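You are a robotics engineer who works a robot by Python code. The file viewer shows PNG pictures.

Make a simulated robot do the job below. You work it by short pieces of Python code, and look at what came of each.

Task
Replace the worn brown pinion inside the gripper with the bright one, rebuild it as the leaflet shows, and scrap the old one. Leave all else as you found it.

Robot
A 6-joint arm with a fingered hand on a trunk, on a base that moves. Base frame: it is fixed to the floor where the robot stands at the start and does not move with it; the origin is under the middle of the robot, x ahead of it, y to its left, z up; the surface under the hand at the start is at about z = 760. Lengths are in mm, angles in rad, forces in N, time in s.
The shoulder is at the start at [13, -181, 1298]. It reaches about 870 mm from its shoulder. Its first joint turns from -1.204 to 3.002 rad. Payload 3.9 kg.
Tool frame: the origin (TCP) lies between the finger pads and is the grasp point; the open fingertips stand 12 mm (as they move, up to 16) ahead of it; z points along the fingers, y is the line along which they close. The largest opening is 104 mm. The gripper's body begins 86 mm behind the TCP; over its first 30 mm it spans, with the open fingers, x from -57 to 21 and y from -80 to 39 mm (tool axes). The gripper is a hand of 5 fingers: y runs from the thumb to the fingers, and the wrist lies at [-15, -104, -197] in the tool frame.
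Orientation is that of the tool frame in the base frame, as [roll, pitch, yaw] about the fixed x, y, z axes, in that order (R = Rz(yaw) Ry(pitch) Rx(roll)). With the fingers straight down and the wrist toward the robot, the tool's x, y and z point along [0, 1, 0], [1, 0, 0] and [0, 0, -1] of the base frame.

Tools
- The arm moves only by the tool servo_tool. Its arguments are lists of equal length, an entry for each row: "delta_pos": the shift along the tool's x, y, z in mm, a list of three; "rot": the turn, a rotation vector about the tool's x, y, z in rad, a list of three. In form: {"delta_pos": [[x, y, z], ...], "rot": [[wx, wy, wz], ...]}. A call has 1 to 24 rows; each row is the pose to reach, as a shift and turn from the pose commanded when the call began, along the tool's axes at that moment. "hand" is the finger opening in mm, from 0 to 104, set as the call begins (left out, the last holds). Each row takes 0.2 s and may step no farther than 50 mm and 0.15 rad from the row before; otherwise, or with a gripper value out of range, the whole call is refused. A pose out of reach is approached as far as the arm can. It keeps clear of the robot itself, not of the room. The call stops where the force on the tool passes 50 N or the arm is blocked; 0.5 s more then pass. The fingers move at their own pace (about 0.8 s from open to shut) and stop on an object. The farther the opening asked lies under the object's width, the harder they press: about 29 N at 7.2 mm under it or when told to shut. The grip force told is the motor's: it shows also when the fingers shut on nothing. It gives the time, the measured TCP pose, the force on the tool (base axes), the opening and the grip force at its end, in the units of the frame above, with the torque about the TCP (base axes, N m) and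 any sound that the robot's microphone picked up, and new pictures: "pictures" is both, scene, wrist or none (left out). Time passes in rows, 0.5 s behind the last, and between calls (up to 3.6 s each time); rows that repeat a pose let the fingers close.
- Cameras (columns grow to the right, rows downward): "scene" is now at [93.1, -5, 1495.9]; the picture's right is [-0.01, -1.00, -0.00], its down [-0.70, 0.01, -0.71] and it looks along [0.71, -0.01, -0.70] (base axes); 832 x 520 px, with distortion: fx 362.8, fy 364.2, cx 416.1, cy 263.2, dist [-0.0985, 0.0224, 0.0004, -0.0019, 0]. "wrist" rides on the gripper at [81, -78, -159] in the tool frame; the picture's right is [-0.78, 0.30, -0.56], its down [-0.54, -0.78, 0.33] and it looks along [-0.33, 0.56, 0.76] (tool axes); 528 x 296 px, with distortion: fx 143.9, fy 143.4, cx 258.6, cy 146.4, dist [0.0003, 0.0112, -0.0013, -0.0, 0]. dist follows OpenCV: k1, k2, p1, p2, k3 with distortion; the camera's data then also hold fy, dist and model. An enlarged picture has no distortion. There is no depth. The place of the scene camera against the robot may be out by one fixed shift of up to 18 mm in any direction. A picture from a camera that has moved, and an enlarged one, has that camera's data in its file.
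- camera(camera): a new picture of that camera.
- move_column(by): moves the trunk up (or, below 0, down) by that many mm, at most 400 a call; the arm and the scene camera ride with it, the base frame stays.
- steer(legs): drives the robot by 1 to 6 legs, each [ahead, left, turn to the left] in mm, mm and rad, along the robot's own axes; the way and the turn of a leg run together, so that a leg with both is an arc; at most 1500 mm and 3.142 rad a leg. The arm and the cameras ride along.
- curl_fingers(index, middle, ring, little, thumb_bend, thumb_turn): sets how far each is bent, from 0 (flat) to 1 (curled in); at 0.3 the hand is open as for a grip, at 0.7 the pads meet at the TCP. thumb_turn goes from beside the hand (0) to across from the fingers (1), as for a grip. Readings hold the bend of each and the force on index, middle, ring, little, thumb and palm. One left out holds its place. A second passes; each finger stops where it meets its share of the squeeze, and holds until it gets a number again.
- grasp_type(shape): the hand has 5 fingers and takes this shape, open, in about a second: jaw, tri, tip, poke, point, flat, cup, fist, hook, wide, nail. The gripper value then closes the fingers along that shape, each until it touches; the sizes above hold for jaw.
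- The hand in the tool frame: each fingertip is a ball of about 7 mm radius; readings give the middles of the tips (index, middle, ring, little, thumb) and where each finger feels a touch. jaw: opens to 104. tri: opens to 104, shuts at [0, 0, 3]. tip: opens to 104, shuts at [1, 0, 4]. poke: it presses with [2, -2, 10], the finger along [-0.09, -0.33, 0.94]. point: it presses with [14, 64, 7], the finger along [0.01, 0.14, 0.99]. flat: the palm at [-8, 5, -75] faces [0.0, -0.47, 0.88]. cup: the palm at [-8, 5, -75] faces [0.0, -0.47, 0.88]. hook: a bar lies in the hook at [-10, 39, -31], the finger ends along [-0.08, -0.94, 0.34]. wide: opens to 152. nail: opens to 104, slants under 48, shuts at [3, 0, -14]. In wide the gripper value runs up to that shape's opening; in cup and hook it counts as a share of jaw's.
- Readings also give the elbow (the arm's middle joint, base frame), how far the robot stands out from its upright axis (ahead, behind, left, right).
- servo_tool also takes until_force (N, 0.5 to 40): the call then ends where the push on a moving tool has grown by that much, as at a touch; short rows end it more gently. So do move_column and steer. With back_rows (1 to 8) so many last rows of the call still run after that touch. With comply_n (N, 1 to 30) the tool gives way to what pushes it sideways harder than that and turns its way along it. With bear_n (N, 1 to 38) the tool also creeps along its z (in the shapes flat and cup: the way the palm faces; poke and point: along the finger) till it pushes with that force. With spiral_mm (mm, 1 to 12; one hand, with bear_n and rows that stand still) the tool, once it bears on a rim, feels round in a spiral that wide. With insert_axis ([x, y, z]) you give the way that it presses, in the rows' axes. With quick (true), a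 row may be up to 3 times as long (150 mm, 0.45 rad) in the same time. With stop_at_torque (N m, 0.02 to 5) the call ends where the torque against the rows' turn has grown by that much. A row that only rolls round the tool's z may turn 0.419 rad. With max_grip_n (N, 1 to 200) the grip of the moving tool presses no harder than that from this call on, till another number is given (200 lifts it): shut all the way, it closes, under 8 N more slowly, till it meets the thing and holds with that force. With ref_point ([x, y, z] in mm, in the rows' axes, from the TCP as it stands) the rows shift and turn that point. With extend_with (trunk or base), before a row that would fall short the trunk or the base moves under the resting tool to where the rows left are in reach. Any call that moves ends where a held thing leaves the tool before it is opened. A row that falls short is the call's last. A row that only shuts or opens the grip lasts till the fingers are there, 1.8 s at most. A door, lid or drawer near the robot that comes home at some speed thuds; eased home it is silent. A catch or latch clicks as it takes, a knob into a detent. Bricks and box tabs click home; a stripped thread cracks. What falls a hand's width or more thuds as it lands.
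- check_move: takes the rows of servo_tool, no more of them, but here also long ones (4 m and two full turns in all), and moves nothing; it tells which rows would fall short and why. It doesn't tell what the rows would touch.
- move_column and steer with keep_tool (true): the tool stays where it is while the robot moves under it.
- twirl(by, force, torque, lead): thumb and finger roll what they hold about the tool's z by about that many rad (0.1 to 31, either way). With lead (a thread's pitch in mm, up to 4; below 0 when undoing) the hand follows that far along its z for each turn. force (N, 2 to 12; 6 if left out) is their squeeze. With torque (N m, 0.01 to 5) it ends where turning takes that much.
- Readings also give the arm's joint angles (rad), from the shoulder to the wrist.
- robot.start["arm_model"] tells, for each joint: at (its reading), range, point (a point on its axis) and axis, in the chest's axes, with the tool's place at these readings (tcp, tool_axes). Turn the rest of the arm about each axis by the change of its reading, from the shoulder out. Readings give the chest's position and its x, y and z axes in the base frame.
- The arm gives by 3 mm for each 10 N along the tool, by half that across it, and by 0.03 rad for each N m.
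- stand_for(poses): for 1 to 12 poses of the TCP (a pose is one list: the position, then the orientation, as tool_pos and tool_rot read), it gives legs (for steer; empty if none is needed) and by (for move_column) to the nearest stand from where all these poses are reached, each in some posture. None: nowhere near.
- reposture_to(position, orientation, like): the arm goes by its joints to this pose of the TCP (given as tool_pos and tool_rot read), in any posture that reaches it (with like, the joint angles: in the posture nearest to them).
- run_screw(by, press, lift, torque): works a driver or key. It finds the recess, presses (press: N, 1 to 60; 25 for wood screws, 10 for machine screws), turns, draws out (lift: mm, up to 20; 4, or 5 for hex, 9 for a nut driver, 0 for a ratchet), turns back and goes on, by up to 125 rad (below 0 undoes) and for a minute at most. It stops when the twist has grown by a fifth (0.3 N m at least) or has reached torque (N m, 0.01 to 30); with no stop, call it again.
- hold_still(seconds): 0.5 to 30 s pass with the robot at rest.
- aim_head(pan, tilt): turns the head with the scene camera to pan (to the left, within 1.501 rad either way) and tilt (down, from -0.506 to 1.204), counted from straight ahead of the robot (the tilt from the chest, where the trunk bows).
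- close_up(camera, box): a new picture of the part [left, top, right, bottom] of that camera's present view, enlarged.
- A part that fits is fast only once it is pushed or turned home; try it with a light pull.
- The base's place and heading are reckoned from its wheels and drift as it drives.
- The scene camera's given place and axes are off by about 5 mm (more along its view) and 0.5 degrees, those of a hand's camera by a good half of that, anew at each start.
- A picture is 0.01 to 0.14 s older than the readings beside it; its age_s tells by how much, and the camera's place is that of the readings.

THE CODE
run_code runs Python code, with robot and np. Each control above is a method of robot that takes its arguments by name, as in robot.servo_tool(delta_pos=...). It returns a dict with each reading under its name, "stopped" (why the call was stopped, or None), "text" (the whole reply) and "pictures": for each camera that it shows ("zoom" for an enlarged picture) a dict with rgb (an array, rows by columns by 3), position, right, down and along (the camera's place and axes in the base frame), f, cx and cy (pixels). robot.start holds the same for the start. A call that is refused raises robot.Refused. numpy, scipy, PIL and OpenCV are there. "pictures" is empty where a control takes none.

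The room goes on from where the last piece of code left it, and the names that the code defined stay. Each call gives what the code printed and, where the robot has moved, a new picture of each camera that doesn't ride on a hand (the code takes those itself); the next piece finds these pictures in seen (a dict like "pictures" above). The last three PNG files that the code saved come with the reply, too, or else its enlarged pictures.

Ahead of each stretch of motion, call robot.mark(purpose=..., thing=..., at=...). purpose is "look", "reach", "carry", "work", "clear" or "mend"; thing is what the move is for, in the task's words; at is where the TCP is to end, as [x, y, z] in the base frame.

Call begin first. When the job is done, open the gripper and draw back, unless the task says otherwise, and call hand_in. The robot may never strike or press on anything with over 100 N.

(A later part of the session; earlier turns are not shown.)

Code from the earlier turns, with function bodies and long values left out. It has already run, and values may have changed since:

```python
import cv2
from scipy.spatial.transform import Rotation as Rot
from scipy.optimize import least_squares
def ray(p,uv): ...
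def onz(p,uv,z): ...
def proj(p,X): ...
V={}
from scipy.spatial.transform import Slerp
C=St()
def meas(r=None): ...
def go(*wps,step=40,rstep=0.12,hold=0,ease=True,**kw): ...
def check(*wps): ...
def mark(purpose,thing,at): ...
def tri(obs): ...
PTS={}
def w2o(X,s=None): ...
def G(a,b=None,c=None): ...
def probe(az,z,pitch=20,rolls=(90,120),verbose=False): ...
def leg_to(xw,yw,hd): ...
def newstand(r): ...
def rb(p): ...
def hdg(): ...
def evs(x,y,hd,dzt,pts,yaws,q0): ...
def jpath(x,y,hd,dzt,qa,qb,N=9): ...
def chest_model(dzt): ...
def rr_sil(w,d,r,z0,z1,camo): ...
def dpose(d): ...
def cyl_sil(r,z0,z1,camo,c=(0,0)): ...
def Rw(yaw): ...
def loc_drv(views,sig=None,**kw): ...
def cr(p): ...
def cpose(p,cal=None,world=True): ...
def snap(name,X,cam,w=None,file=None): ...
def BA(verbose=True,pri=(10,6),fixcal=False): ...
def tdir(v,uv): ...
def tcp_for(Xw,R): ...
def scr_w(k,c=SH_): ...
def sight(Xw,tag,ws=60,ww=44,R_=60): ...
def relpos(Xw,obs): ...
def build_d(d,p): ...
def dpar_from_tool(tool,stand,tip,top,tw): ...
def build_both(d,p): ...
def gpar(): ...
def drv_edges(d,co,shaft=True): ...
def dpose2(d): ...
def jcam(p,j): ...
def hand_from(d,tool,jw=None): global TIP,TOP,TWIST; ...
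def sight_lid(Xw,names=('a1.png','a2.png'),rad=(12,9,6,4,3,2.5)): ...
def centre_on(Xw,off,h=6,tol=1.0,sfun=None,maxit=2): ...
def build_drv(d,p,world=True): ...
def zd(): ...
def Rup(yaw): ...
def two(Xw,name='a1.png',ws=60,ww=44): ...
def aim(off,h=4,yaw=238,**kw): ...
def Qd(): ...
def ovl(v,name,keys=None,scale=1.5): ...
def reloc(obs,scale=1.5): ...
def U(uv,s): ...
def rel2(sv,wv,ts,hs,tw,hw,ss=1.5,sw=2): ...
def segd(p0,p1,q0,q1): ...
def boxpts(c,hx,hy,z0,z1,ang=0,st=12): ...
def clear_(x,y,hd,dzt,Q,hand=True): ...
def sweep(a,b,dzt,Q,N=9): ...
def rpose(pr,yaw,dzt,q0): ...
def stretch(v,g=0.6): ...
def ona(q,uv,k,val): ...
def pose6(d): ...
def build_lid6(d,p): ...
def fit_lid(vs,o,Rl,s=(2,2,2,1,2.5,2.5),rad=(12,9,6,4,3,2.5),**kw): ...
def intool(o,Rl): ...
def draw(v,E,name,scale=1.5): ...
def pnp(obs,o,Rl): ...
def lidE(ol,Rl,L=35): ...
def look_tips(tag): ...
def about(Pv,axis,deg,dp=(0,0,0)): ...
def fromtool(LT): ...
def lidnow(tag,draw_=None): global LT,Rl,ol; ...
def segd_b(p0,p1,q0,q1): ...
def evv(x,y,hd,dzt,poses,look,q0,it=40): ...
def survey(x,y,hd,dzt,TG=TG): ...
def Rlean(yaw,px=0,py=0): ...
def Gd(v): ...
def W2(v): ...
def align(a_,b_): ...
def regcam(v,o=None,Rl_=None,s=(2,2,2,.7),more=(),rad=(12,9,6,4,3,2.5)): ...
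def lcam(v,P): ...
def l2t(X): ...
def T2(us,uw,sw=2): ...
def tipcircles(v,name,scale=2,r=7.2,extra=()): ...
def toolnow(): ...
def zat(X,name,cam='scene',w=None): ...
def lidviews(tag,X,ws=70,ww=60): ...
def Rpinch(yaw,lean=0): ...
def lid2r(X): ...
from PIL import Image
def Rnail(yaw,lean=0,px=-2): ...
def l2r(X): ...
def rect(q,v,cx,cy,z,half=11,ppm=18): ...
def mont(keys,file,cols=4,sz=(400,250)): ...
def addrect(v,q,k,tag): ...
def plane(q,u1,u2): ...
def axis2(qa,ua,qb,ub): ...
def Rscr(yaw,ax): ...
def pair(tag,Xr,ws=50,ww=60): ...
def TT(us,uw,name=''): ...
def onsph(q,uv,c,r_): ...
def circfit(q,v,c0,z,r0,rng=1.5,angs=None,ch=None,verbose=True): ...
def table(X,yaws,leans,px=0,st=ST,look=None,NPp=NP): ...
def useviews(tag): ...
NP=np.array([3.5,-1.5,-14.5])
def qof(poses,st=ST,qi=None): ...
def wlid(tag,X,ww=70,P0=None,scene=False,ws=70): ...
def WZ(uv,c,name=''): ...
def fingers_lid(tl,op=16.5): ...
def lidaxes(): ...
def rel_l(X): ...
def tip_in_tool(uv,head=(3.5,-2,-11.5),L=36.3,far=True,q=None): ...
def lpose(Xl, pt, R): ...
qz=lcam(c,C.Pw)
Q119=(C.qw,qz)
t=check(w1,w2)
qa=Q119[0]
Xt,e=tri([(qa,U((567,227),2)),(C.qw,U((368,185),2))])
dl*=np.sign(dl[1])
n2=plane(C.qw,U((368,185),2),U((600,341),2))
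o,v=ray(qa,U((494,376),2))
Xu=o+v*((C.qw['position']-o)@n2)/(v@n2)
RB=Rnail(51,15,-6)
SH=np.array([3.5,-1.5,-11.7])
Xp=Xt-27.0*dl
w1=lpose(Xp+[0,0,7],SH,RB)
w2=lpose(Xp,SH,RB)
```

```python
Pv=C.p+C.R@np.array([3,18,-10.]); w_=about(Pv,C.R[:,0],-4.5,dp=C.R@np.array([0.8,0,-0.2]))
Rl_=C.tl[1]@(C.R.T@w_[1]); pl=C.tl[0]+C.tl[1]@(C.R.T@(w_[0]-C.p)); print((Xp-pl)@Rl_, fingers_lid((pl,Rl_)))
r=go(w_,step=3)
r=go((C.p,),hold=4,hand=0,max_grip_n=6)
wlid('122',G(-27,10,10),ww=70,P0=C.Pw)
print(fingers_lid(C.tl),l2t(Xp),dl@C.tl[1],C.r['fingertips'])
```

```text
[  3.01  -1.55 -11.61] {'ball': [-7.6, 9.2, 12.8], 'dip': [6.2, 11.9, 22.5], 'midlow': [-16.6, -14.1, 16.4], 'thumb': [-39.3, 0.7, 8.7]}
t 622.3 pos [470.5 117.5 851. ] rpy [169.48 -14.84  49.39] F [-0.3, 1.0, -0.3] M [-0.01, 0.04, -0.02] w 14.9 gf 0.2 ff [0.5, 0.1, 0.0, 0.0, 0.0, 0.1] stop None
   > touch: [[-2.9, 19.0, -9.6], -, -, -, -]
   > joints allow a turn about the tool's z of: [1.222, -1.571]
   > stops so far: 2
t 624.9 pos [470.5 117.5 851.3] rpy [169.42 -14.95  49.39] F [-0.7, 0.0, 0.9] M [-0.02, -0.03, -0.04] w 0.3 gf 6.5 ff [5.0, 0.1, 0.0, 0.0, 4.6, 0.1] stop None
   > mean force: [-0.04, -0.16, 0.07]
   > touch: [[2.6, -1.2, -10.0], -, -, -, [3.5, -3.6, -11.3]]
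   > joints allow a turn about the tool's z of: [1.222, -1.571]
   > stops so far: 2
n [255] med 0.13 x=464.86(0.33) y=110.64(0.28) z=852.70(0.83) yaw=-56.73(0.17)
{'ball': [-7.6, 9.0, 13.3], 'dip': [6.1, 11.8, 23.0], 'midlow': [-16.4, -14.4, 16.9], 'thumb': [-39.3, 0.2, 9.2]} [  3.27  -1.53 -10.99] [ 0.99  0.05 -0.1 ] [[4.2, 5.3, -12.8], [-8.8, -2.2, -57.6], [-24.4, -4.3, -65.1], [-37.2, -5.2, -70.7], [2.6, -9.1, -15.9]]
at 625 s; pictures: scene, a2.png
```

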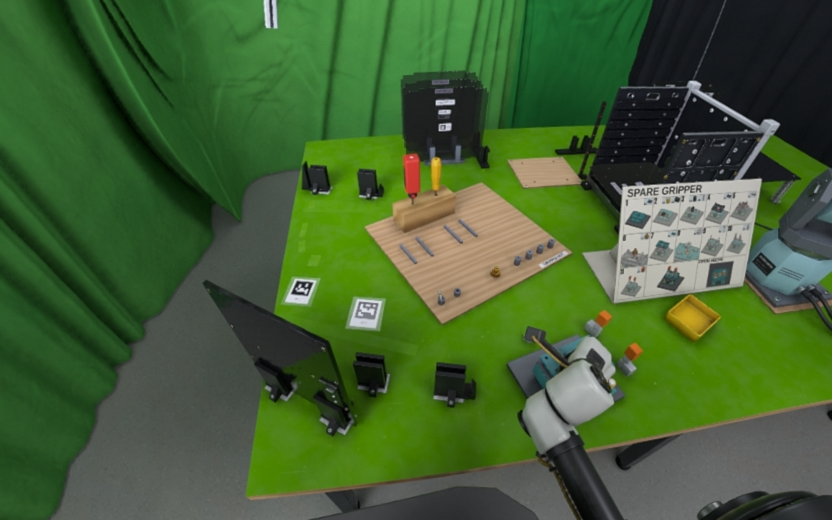

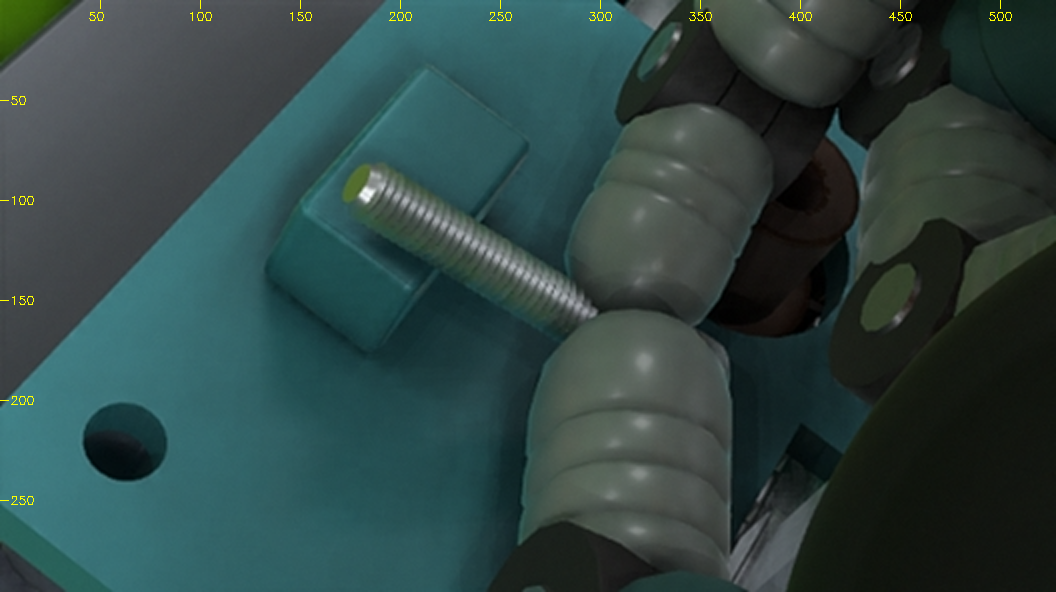

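```python
SH=np.array([3.3,-2,-11.0])
c2=tip_in_tool((356,184),head=SH,L=27.0)
STIP=c2[0].copy()
C.ref=(C.p.copy(),C.R.copy()); RL=lidaxes()
RK=Rnail(44,-50,-3)
w1=lpose((-24,3,19),SH,Rnail(51,10,-9)); w2=lpose((-21,-5,29),SH,Rnail(48,-12,-5)); w3=lpose((-20,-6,28),SH,Rnail(45,-38,-3)); w4=lpose((-25,14,6.5),STIP,RK)
for w_ in (w1,w2,w3,w4): print(((w_[0]+w_[1]@STIP-C.ref[0])@RL+C.tl[0]).round(1),((w_[0]+w_[1]@SH-C.ref[0])@RL+C.tl[0]).round(1))
t=check(w1,w2,w3,w4)
```

```text
tip cands [[30.1, -3.8, -13.3], [23.9, 5.4, 4.9]] [[-35.0, 28.6, 17.1], [-22.6, 30.6, -0.1]]
[-34.   27.2  25.6] [-24.   3.  19.]
[-29.7  20.3  25.5] [-21.  -5.  29.]
[-26.5  15.6  13.2] [-20.  -6.  28.]
[-25.   14.    6.5] [-19.6  -4.2  25.7]
every row is in reach
at 625 s; pictures: scene
```

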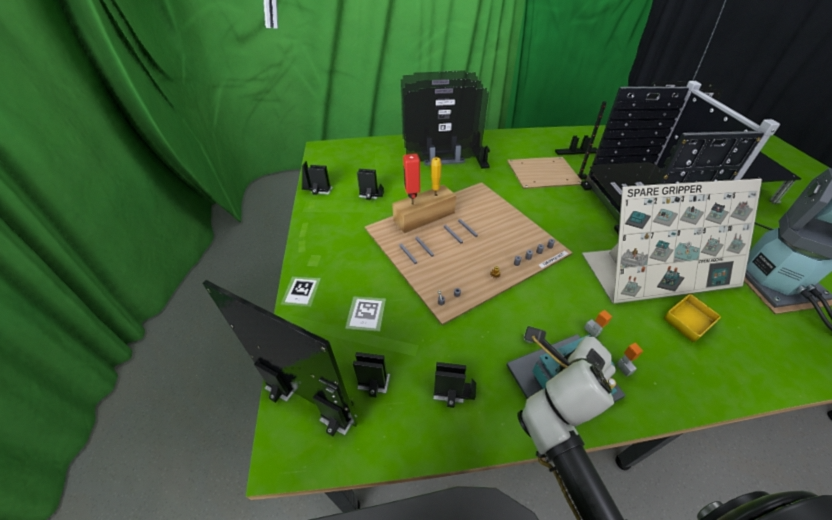

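```python
w2=lpose((-21,-6,32),SH,Rnail(48,-12,-5)); w3=lpose((-20,-8,33),SH,Rnail(45,-38,-3)); w4=lpose((-25,12.5,10),STIP,RK)
mark('carry','lid screw (back left)',w4[0])
r=go(w1,w2,w3,w4,step=7,rstep=0.085)
wlid('123',G(-25,8,16),ww=70,P0=C.Pw)
a=snap('sL123',w2o(G(0,0,0)),'scene',w=139); b=snap('s123',w2o(G(-25,5,14)),'scene',w=70); ovl(b,'a1.png',keys=['x'])
print(C.r['fingertips'], C.tl[0]+C.tl[1]@SH)
```

```text
t 629.2 pos [456.3 100.6 879.4] rpy [176.93  50.36  42.28] F [0.6, 0.7, -0.5] M [0.02, -0.02, 0.0] w 0.3 gf 6.6 ff [4.7, 0.0, 0.0, 0.0, 4.3, 0.0] stop None
   > touch: [[1.9, -0.3, -9.6], -, -, -, [2.4, -3.9, -10.2]]
   > joints allow a turn about the tool's z of: [0.349, -1.222]
   > stops so far: 2
n [562] med 0.38 x=464.97(0.20) y=111.19(0.44) z=853.36(0.22) yaw=-56.64(0.17)
[[5.0, 4.4, -13.3], [-7.5, -2.4, -58.2], [-24.7, -4.9, -65.5], [-37.2, -5.2, -70.7], [2.6, -9.1, -15.9]] [-17.79  -7.81  28.41]
at 629 s; pictures: scene, a2.png, a1.png
```

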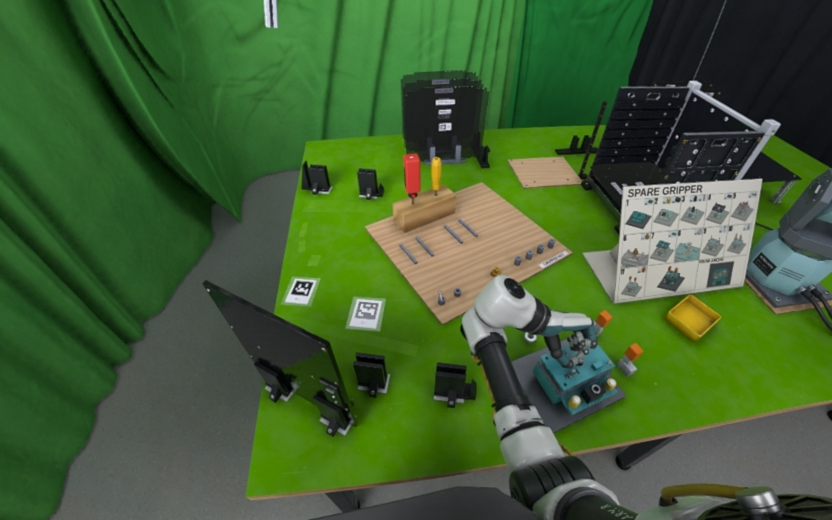

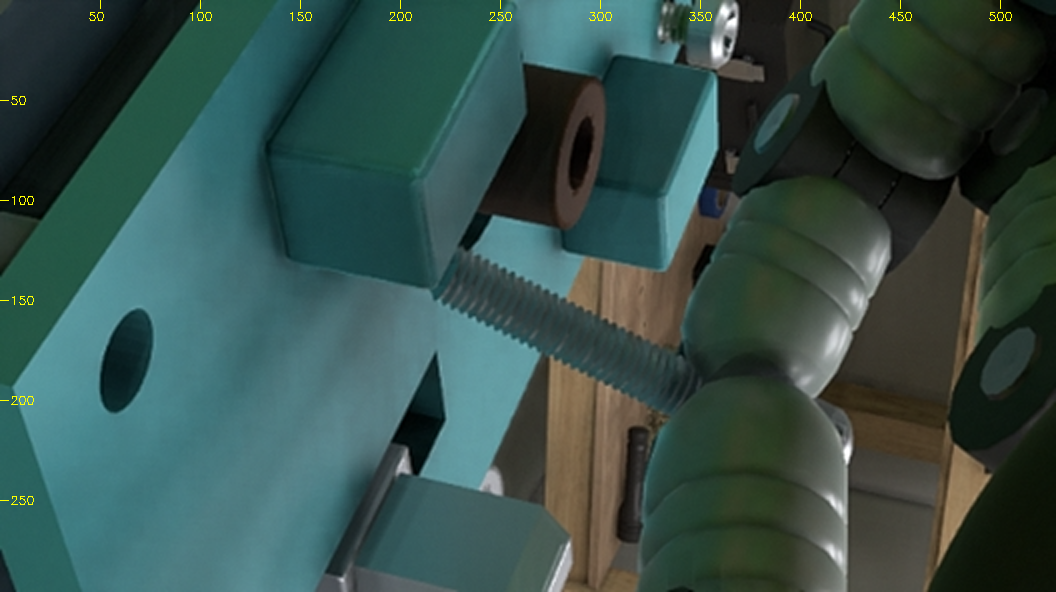

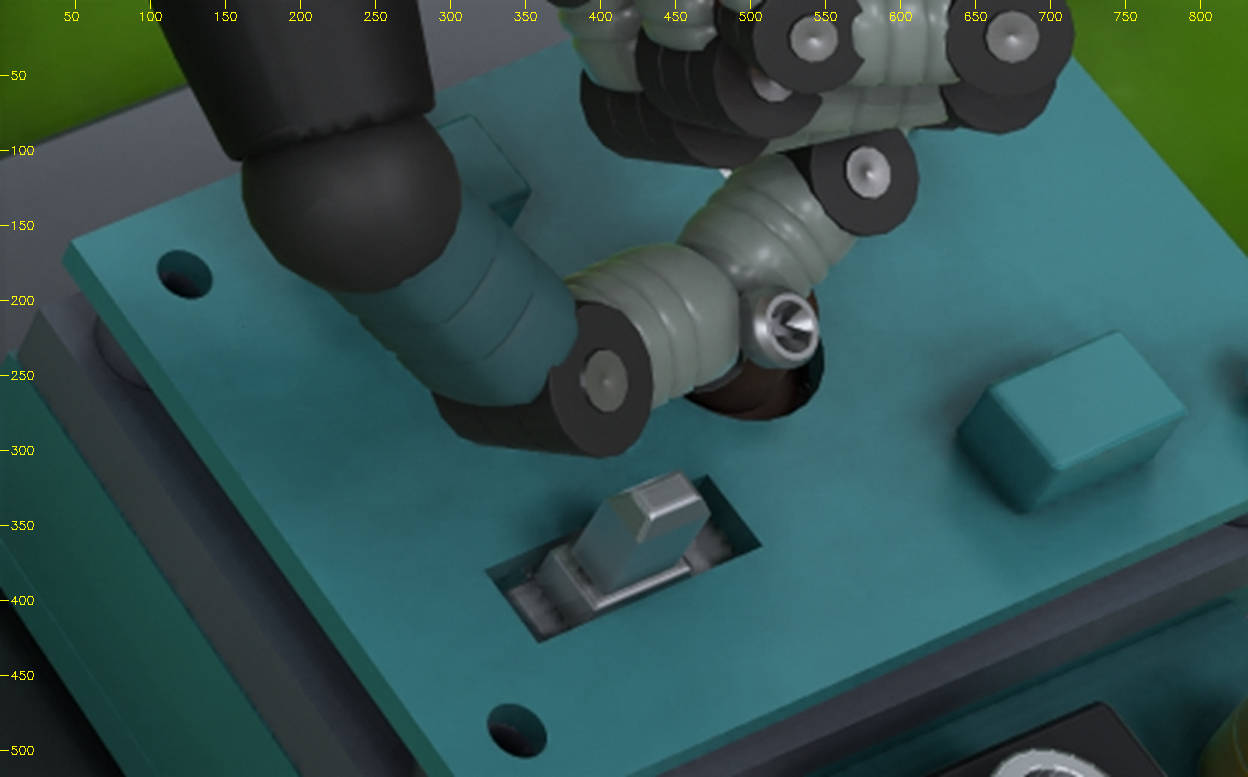

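```python
Ps=regcam(V['sL123'],s=(2,2,.05,.7)); C.qs=lcam(V['s123'],Ps)
n2=plane(C.qw,U((455,272),2),U((680,380),2)); o,v=ray(C.qs,U((793,322),1.5)); Xh=o+v*((C.qw['position']-o)@n2)/(v@n2); print('head top',Xh.round(1),l2t(Xh).round(1),'cond',v@n2)
Xp=C.tl[0]+C.tl[1]@SH; print('pinch',Xp, (Xp-C.qw['position'])@n2)
print(proj(C.qw,Xh)*2)
# thumb cap seen in both? use known tool point to check the scene/wrist offset
for y_ in (-3.8,-2,0):
    o,v=ray(C.qw,U((455,272),2)); ot=l2t(o); vt=v@C.tl[1]; X=ot+vt*(y_-ot[1])/vt[1]; print(y_,X.round(1),(C.tl[0]+C.tl[1]@X).round(1),np.linalg.norm(X-SH).round(1))
print('pred tip',(C.tl[0]+C.tl[1]@STIP).round(1),proj(C.qw,C.tl[0]+C.tl[1]@STIP)*2)
WZ((431,288),11,'lug top corner');WZ((268,148),0,'lug base corner');WZ((126,360),0,'hole')
for c_ in (33,36,39): X=onz(C.qs,U((793,322),1.5),c_); print(X.round(1),l2t(X).round(1))
```

```text
n [439] med 0.29 x=465.97(0.07) y=111.78(0.08) z=852.32(0.05) yaw=-56.68(0.08)
head top [-15.9 -13.4  36. ] [ -6.2  -1.1 -11.3] cond -0.3930351908970478
pinch [-17.79  -7.81  28.41] -0.02748533272473086
[820.62 447.24]
-3.8 [29.4 -3.8 -8.8] [-22.2   6.5   6.9] 26.2
-2 [28.1 -2.  -5.2] [-19.6   3.4   5.6] 25.5
0 [26.7  0.  -1.1] [-16.7   0.    4.2] 25.5
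pred tip [-23.1  10.3   9.1] [472.46 252.86]
lug top corner [-34.5  18.9  11. ] tool [ 35.4 -12.9 -23.1]
lug base corner [-34.6  30.    0. ] tool [ 50.8 -10.8 -24.3]
hole [-55.1  30.6   0. ] tool [ 53.7 -30.6 -28.9]
[-13.9 -12.5  33. ] [-3.6  0.9 -9.7]
[-15.9 -13.4  36. ] [ -6.3  -1.2 -11.3]
[-17.9 -14.4  39. ] [ -8.9  -3.2 -12.9]
at 629 s; pictures: none, as the robot has not moved
```

```python
C.ref=(C.p.copy(),C.R.copy()); RL=lidaxes()
T0=np.array([-23.5,17.3,4.8]); az=np.radians(103)
def arcpose(e,ln,yw):
    e=np.radians(e); P=T0+30*np.array([-np.cos(e)*np.cos(az),-np.cos(e)*np.sin(az),np.sin(e)]); return lpose(P,SH,Rnail(yw,ln,-3))
wps=[arcpose(54,-50,44),arcpose(66,-44,43),arcpose(76,-32,42),arcpose(84,-16,42),arcpose(89,2,42)]
t=check(*wps)
if 'every row' in t:
    mark('work','lid screw (back left)',wps[-1][0])
    r=go(*wps,step=4,rstep=0.075,until_force=7)
    wlid('124',G(-24,15,20),ww=70,P0=C.Pw)
    a=snap('sL124',w2o(G(0,0,0)),'scene',w=139); b=snap('s124',w2o(G(-25,15,14)),'scene',w=70); ovl(b,'a1.png',keys=['x'])
    print(C.r['fingertips'], C.tl[0]+C.tl[1]@SH)
```

```text
every row is in reach
t 633.1 pos [479.5 123.  878.2] rpy [177.04  -1.95  40.39] F [-0.8, -0.3, -0.1] M [0.0, -0.01, -0.01] w 0.3 gf 2.7 ff [3.3, 0.0, 0.1, 0.0, 3.5, 0.0] stop None
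   > touch: [[0.1, 0.5, -10.5], -, -, -, [-0.7, -4.5, -8.9]]
   > joints allow a turn about the tool's z of: [0.698, -3.142]
   > stops so far: 2
n [380] med 0.39 x=465.69(0.12) y=111.69(0.27) z=852.39(0.62) yaw=-58.16(0.15)
[[3.8, 5.4, -13.9], [-8.2, -3.5, -55.0], [-24.3, -5.9, -61.7], [-36.3, -7.3, -68.2], [3.0, -10.2, -15.0]] [-25.08  16.57  34.35]
at 633 s; pictures: scene, a2.png, a1.png
```

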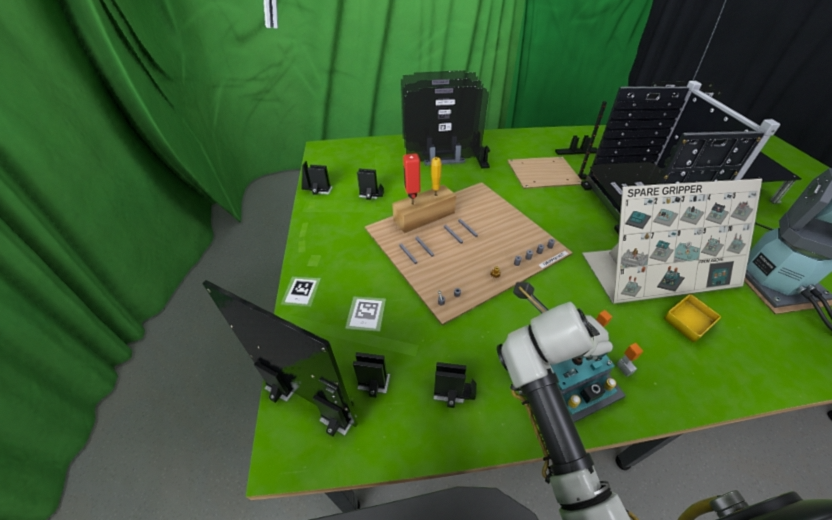

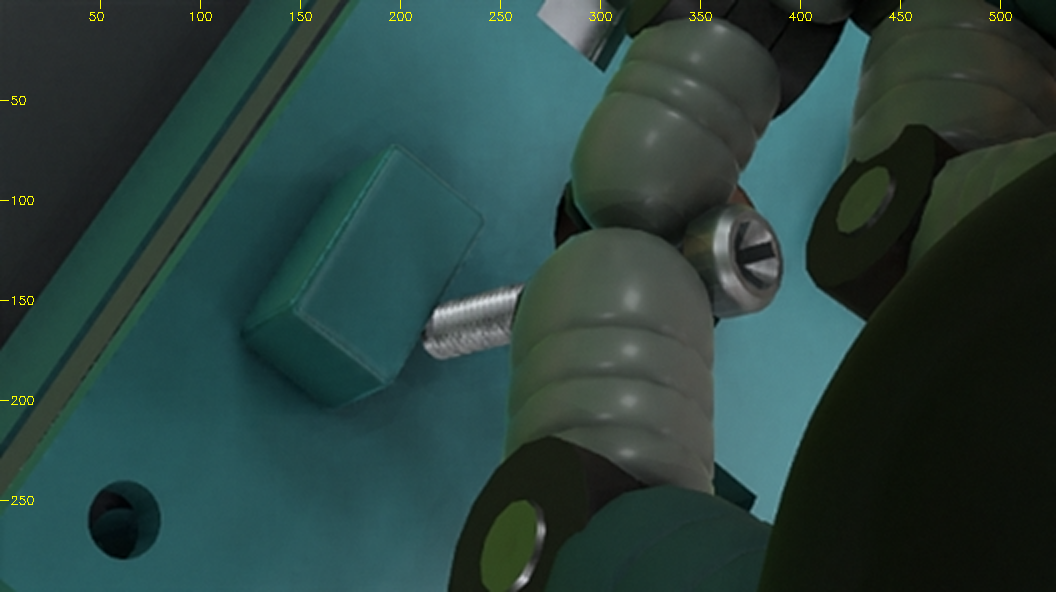

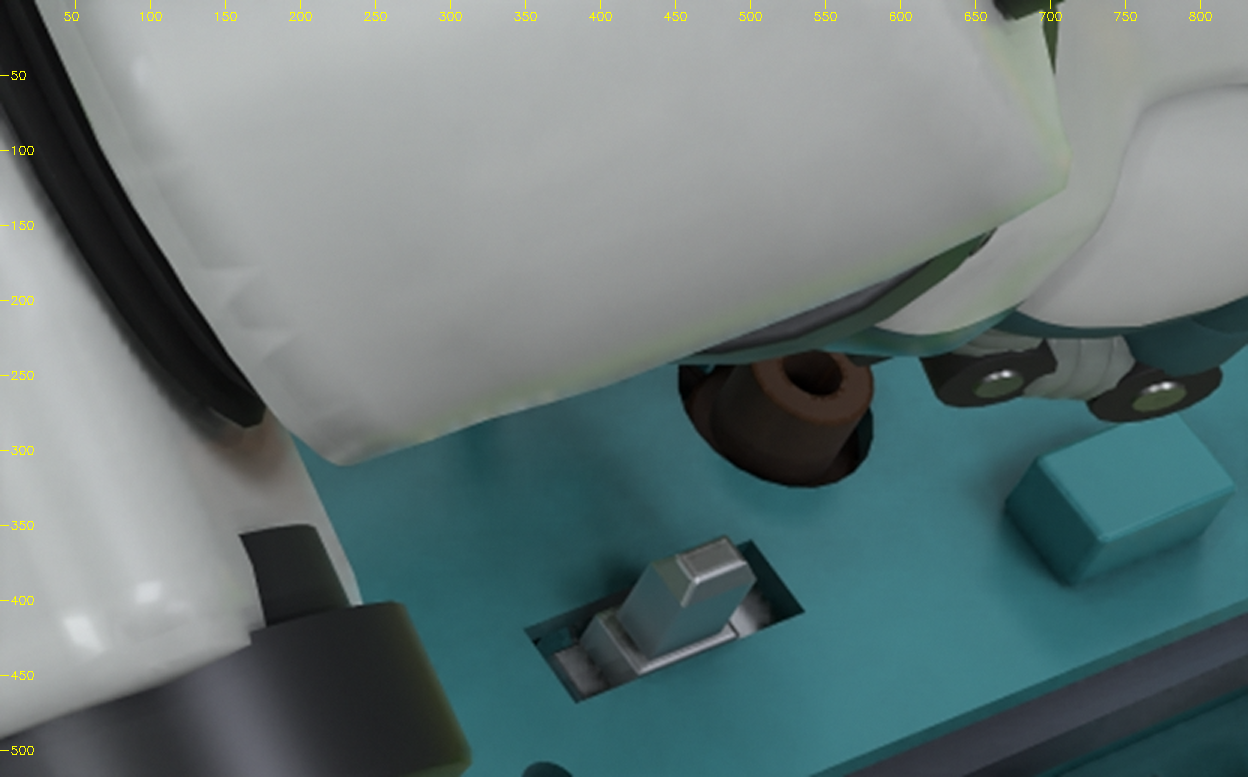

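```python
def WY(uv,y_,name=''):
    o,v=ray(C.qw,U(uv,2)); ot=l2t(o); vt=v@C.tl[1]; X=ot+vt*(y_-ot[1])/vt[1]; print(name,'tool',X.round(1),'lid',(C.tl[0]+C.tl[1]@X).round(1)); return X
for y_ in (-4,-2,0,2): a_=WY((757,254),y_,'head'); b_=WY((438,337),y_,'tip'); print(np.linalg.norm(a_-b_))
def dist_by_size(uv1,uv2,d):
    o,v1=ray(C.qw,U(uv1,2)); o,v2=ray(C.qw,U(uv2,2)); ang=np.arccos(v1@v2); v=(v1+v2)/np.linalg.norm(v1+v2); X=o+v*d/ang; print(d/ang,l2t(X).round(1),X.round(1))
dist_by_size((722,205),(745,317),9.0); dist_by_size((480,294),(492,346),5.0)
c=snap('w124z',lid2r(C.tl[0]+C.tl[1]@np.array([0,-2,-5.])),'wrist',w=40); Image.fromarray(cv2.resize(stretch(c,0.7),None,fx=2,fy=2,interpolation=cv2.INTER_CUBIC)).save('a2.png')
```

```text
head tool [ -0.7  -4.  -27.1] lid [-27.1  11.6  50.2]
tip tool [ 1.9 -4.  19. ] lid [-25.4  16.1   4.2]
46.21627107976436
head tool [ -2.9  -2.  -23.6] lid [-24.6   9.9  46.7]
tip tool [-0.3 -2.  23.8] lid [-22.8  14.5  -0.5]
47.46063203999885
head tool [ -5.1   0.  -20. ] lid [-22.    8.3  43.2]
tip tool [-2.4  0.  28.6] lid [-20.3  13.   -5.3]
48.70499300023333
head tool [ -7.3   2.  -16.4] lid [-19.5   6.6  39.6]
tip tool [-4.5  2.  33.4] lid [-17.7  11.5 -10.1]
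49.94935396046781
176.1233454383893 [ -1.4  -3.3 -22.9] [-26.   11.2  46. ]
210.64771988792734 [-1.8 -0.5 18.1] [-21.3  13.1   5.2]
at 633 s; pictures: a2.png
```

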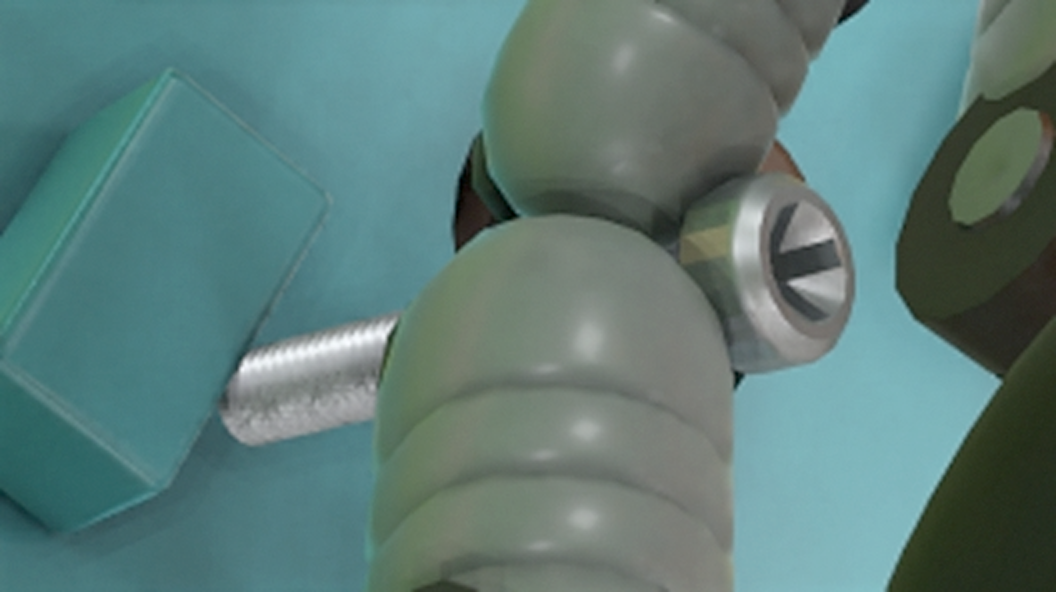

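```python
def tool_view(tag,Xt=(0,-2,-3),w=50,name='a2.png',g=0.75):
    p,R=toolnow(); c=snap('wt'+tag,p+R@np.array(Xt,float),'wrist',w=w)
    q=cr(c); q['position']=(q['position']-p)@R
    for k in ('right','down','along'): q[k]=q[k]@R
    q.pop('_R',None); C.qt=q
    c2_=dict(c); c2_['rgb']=stretch(c,g); ovl(c2_,name,keys=['x'],scale=2); return c
tool_view('124',name='a1.png')
RL=lidaxes()
mark('carry','lid screw (back left)',C.p+[0,0,10])
r=go((C.p+RL@[-3,-1.5,10.],),step=5)
tool_view('125'); print(C.r['fingertips'])
```

```text
t 634.2 pos [478.1 124.9 888.2] rpy [177.04  -1.95  40.39] F [0.7, -0.8, -0.5] M [-0.01, 0.02, -0.01] w 0.3 gf 2.8 ff [2.9, 0.1, 0.1, 0.1, 2.9, 0.0] stop None
   > touch: [[0.6, 0.7, -8.2], -, -, -, [0.2, -3.9, -8.1]]
   > joints allow a turn about the tool's z of: [0.698, -3.142]
   > stops so far: 2
[[3.8, 5.4, -13.9], [-8.2, -3.5, -55.0], [-24.3, -5.9, -61.7], [-36.3, -7.3, -68.2], [3.0, -10.2, -15.0]]
at 634 s; pictures: scene, a1.png, a2.png
```

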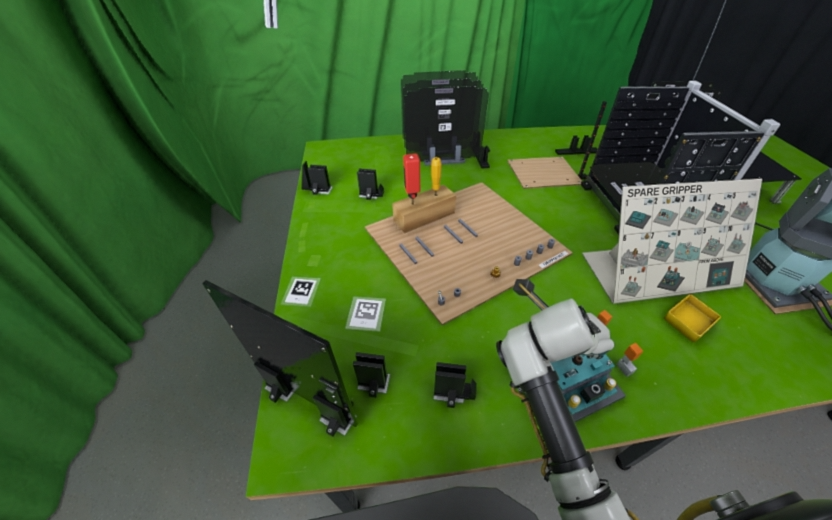

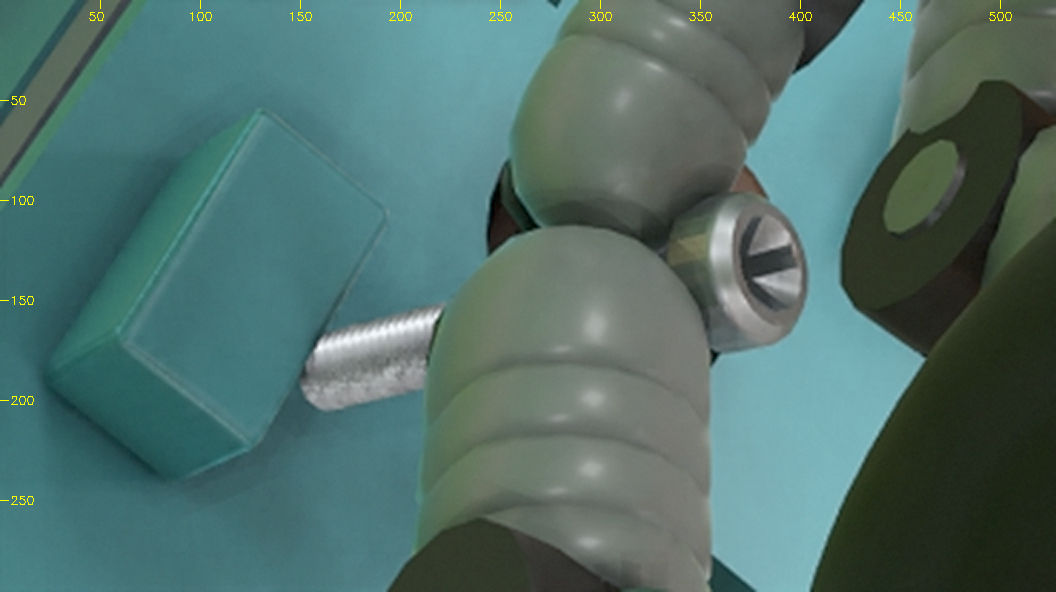

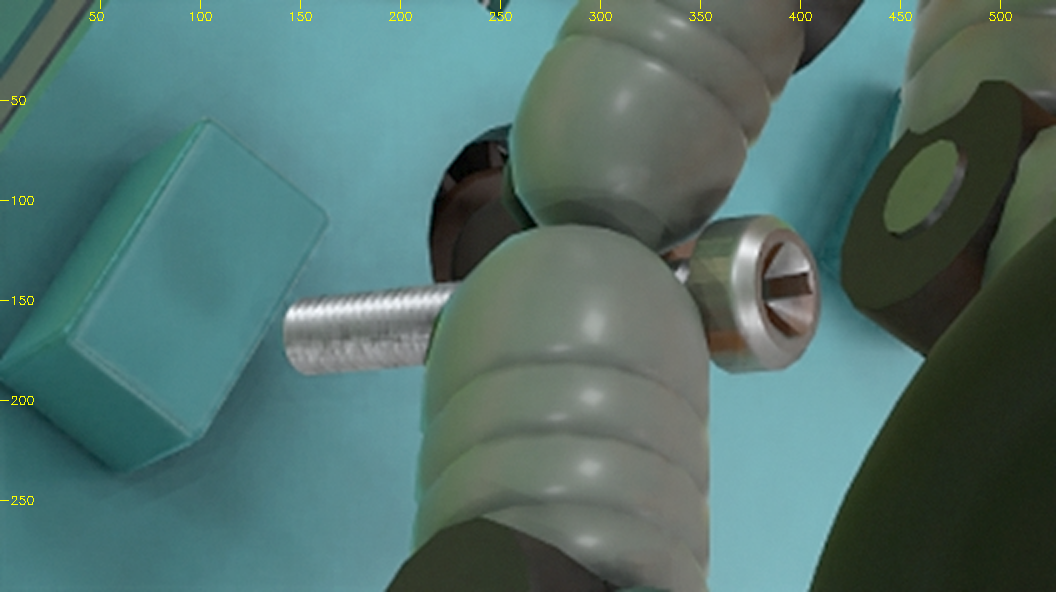

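```python
def screw_pose(uh,ut,P,L=39.6,q=None,guess=(180,215)):
    """head-top and tip pixels + a point P the axis passes"""
    q=q or C.qt; o,v1=ray(q,U(uh,2)); o,v2=ray(q,U(ut,2))
    def f(x):
        A=o+v1*x[0]; B=o+v2*x[1]; d=(B-A)/np.linalg.norm(B-A); e=(P-A)-((P-A)@d)*d
        return np.r_[3*(np.linalg.norm(B-A)-L),e]
    s=least_squares(f,guess); A=o+v1*s.x[0]; B=o+v2*s.x[1]; d=(B-A)/np.linalg.norm(B-A)
    print('head',A.round(1),'tip',B.round(1),'axis',d.round(2),'res',np.abs(s.fun).max().round(2),'dist',s.x.round(0)); return A,B,d
A_,B_,d_=screw_pose((785,288),(299,336),np.array([0.4,-1.8,-8.1]))
A_,B_,d_=screw_pose((785,288),(299,336),np.array([0.4,-2.5,-8.1]))
for uv1,uv2,d in (((752,215),(760,372),9.0),((322,297),(326,372),5.0)):
    o,v1=ray(C.qt,U(uv1,2)); o,v2=ray(C.qt,U(uv2,2)); print(d/np.arccos(v1@v2))
```

```text
head [ -4.7  -2.5 -22.9] tip [ 6.2 -3.9 15.2] axis [ 0.28 -0.03  0.96] res 1.26 dist [178. 204.]
head [ -4.5  -2.8 -23.3] tip [ 6.4 -4.  14.8] axis [ 0.27 -0.03  0.96] res 0.77 dist [177. 203.]
180.4169912862778
210.6803151575765
at 634 s; pictures: none, as the robot has not moved
```

```python
STIP=B_.copy(); SAX=d_.copy()
D2=w2o(PTS['d2']); D1=w2o(PTS['d1'])
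RS=Rscr(140,SAX)
off=C.p-meas()[0]; print(off, C.p-toolnow()[0])
tgt=D2+[0,0,10]-RS@STIP
Rm=Slerp([0,1],Rot.from_matrix([C.R,RS]))([0.08,0.55,0.97]).as_matrix()
p1=C.p+(tgt-C.p)*[0.06,0.06,0]+[0,0,12]; p2=C.p+(tgt-C.p)*[0.45,0.45,0]+[0,0,0]; p3=tgt+[-8,-14,20]
t=check((p1,Rm[0]),(p2,Rm[1]),(p3,Rm[2]),(tgt,RS),(tgt-[0,0,24],RS))
if 'every row' in t:
    mark('carry','lid screw (back left)',tgt)
    r=go((p1,Rm[0]),(p2,Rm[1]),(p3,Rm[2]),(tgt,RS),step=24,rstep=0.12)
    pair('126',D2+[0,0,10],ws=70,ww=70); tool_view('126',name='a3.png'); print(C.p,C.tl[0])
```

```text
[-1.45  1.23 -0.96] [-0.86  0.93  1.1 ]
every row is in reach
t 638.1 pos [687.  357.5 807.1] rpy [178.19  16.04 137.97] F [-0.2, 0.1, 0.2] M [0.04, 0.04, -0.02] w 0.3 gf 5.6 ff [0.0, 0.1, 0.0, 0.0, 0.0, 0.1] stop None
   > joints allow a turn about the tool's z of: [1.396, -0.524]
   > stops so far: 2
[685.81 356.   810.27] [686.56 356.9  806.57]
at 638 s; pictures: scene, a1.png, a2.png, a3.png
```

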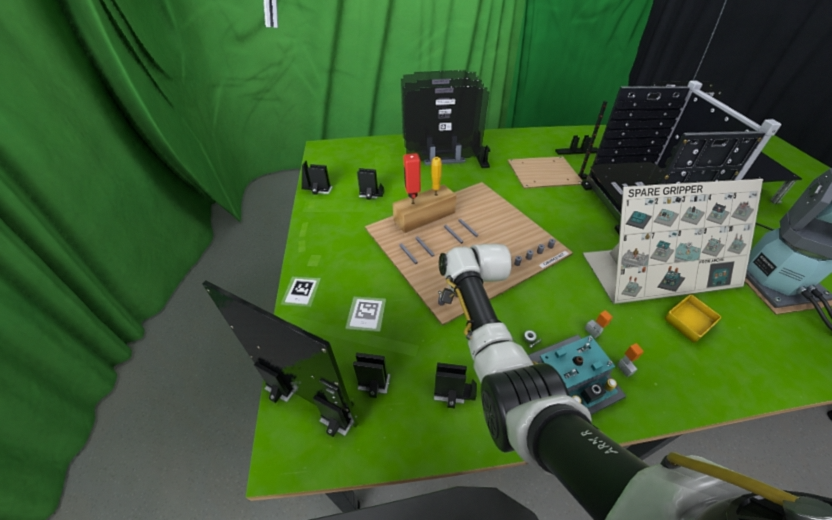

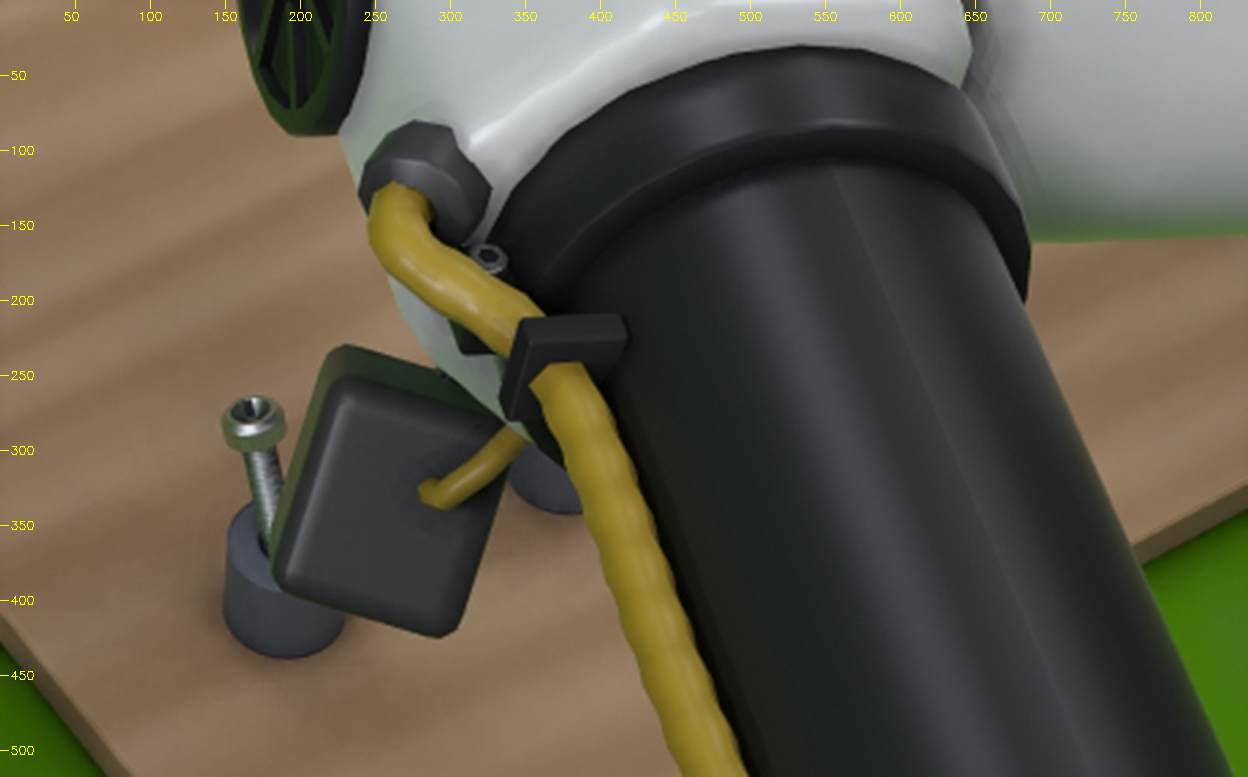

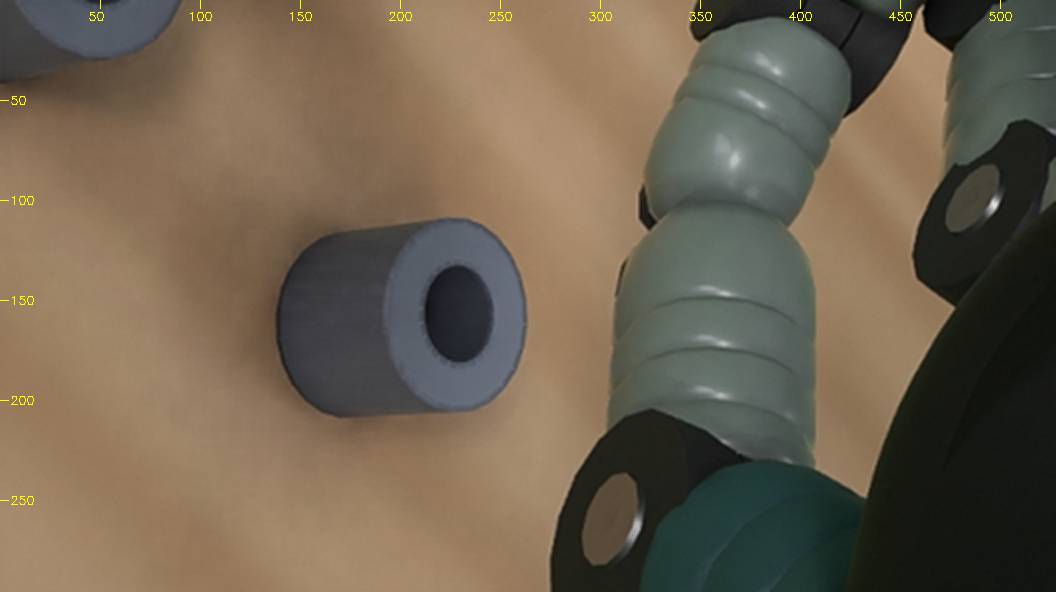

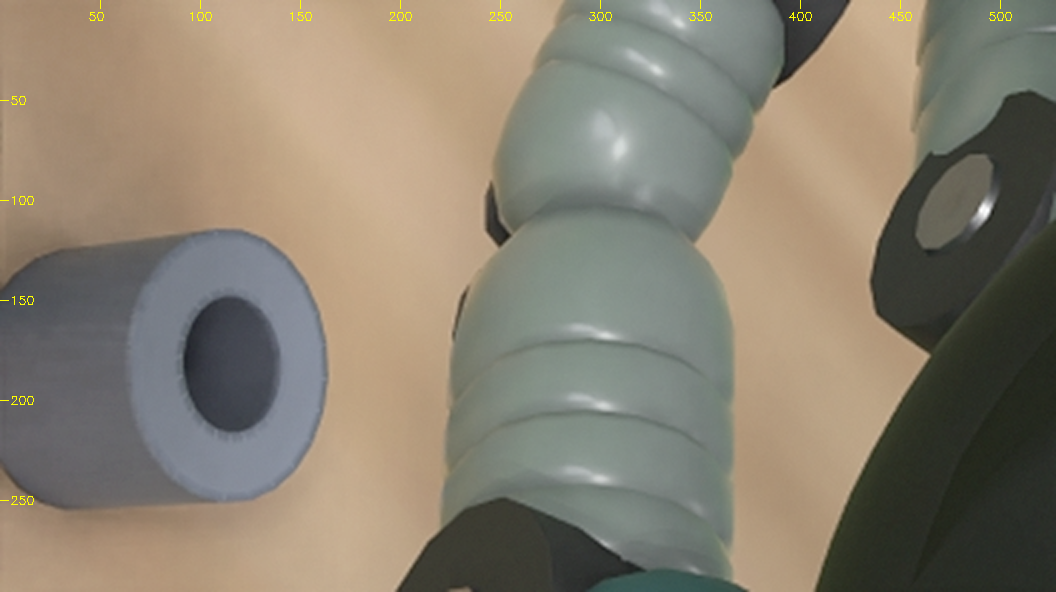

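```python
a=snap('s127',w2o([570,200,765]),'scene',w=139); ovl(a,'a1.png',keys=['x'])
b=snap('w127',w2o([570,200,765]),'wrist',w=200); ovl(b,'a2.png',keys=['x'],scale=2)
w=robot.camera(camera='wrist')['pictures']['wrist']; Image.fromarray(w['rgb']).resize((1056,592)).save('a3.png')
```

```text
at 638 s; pictures: a1.png, a2.png, a3.png
```

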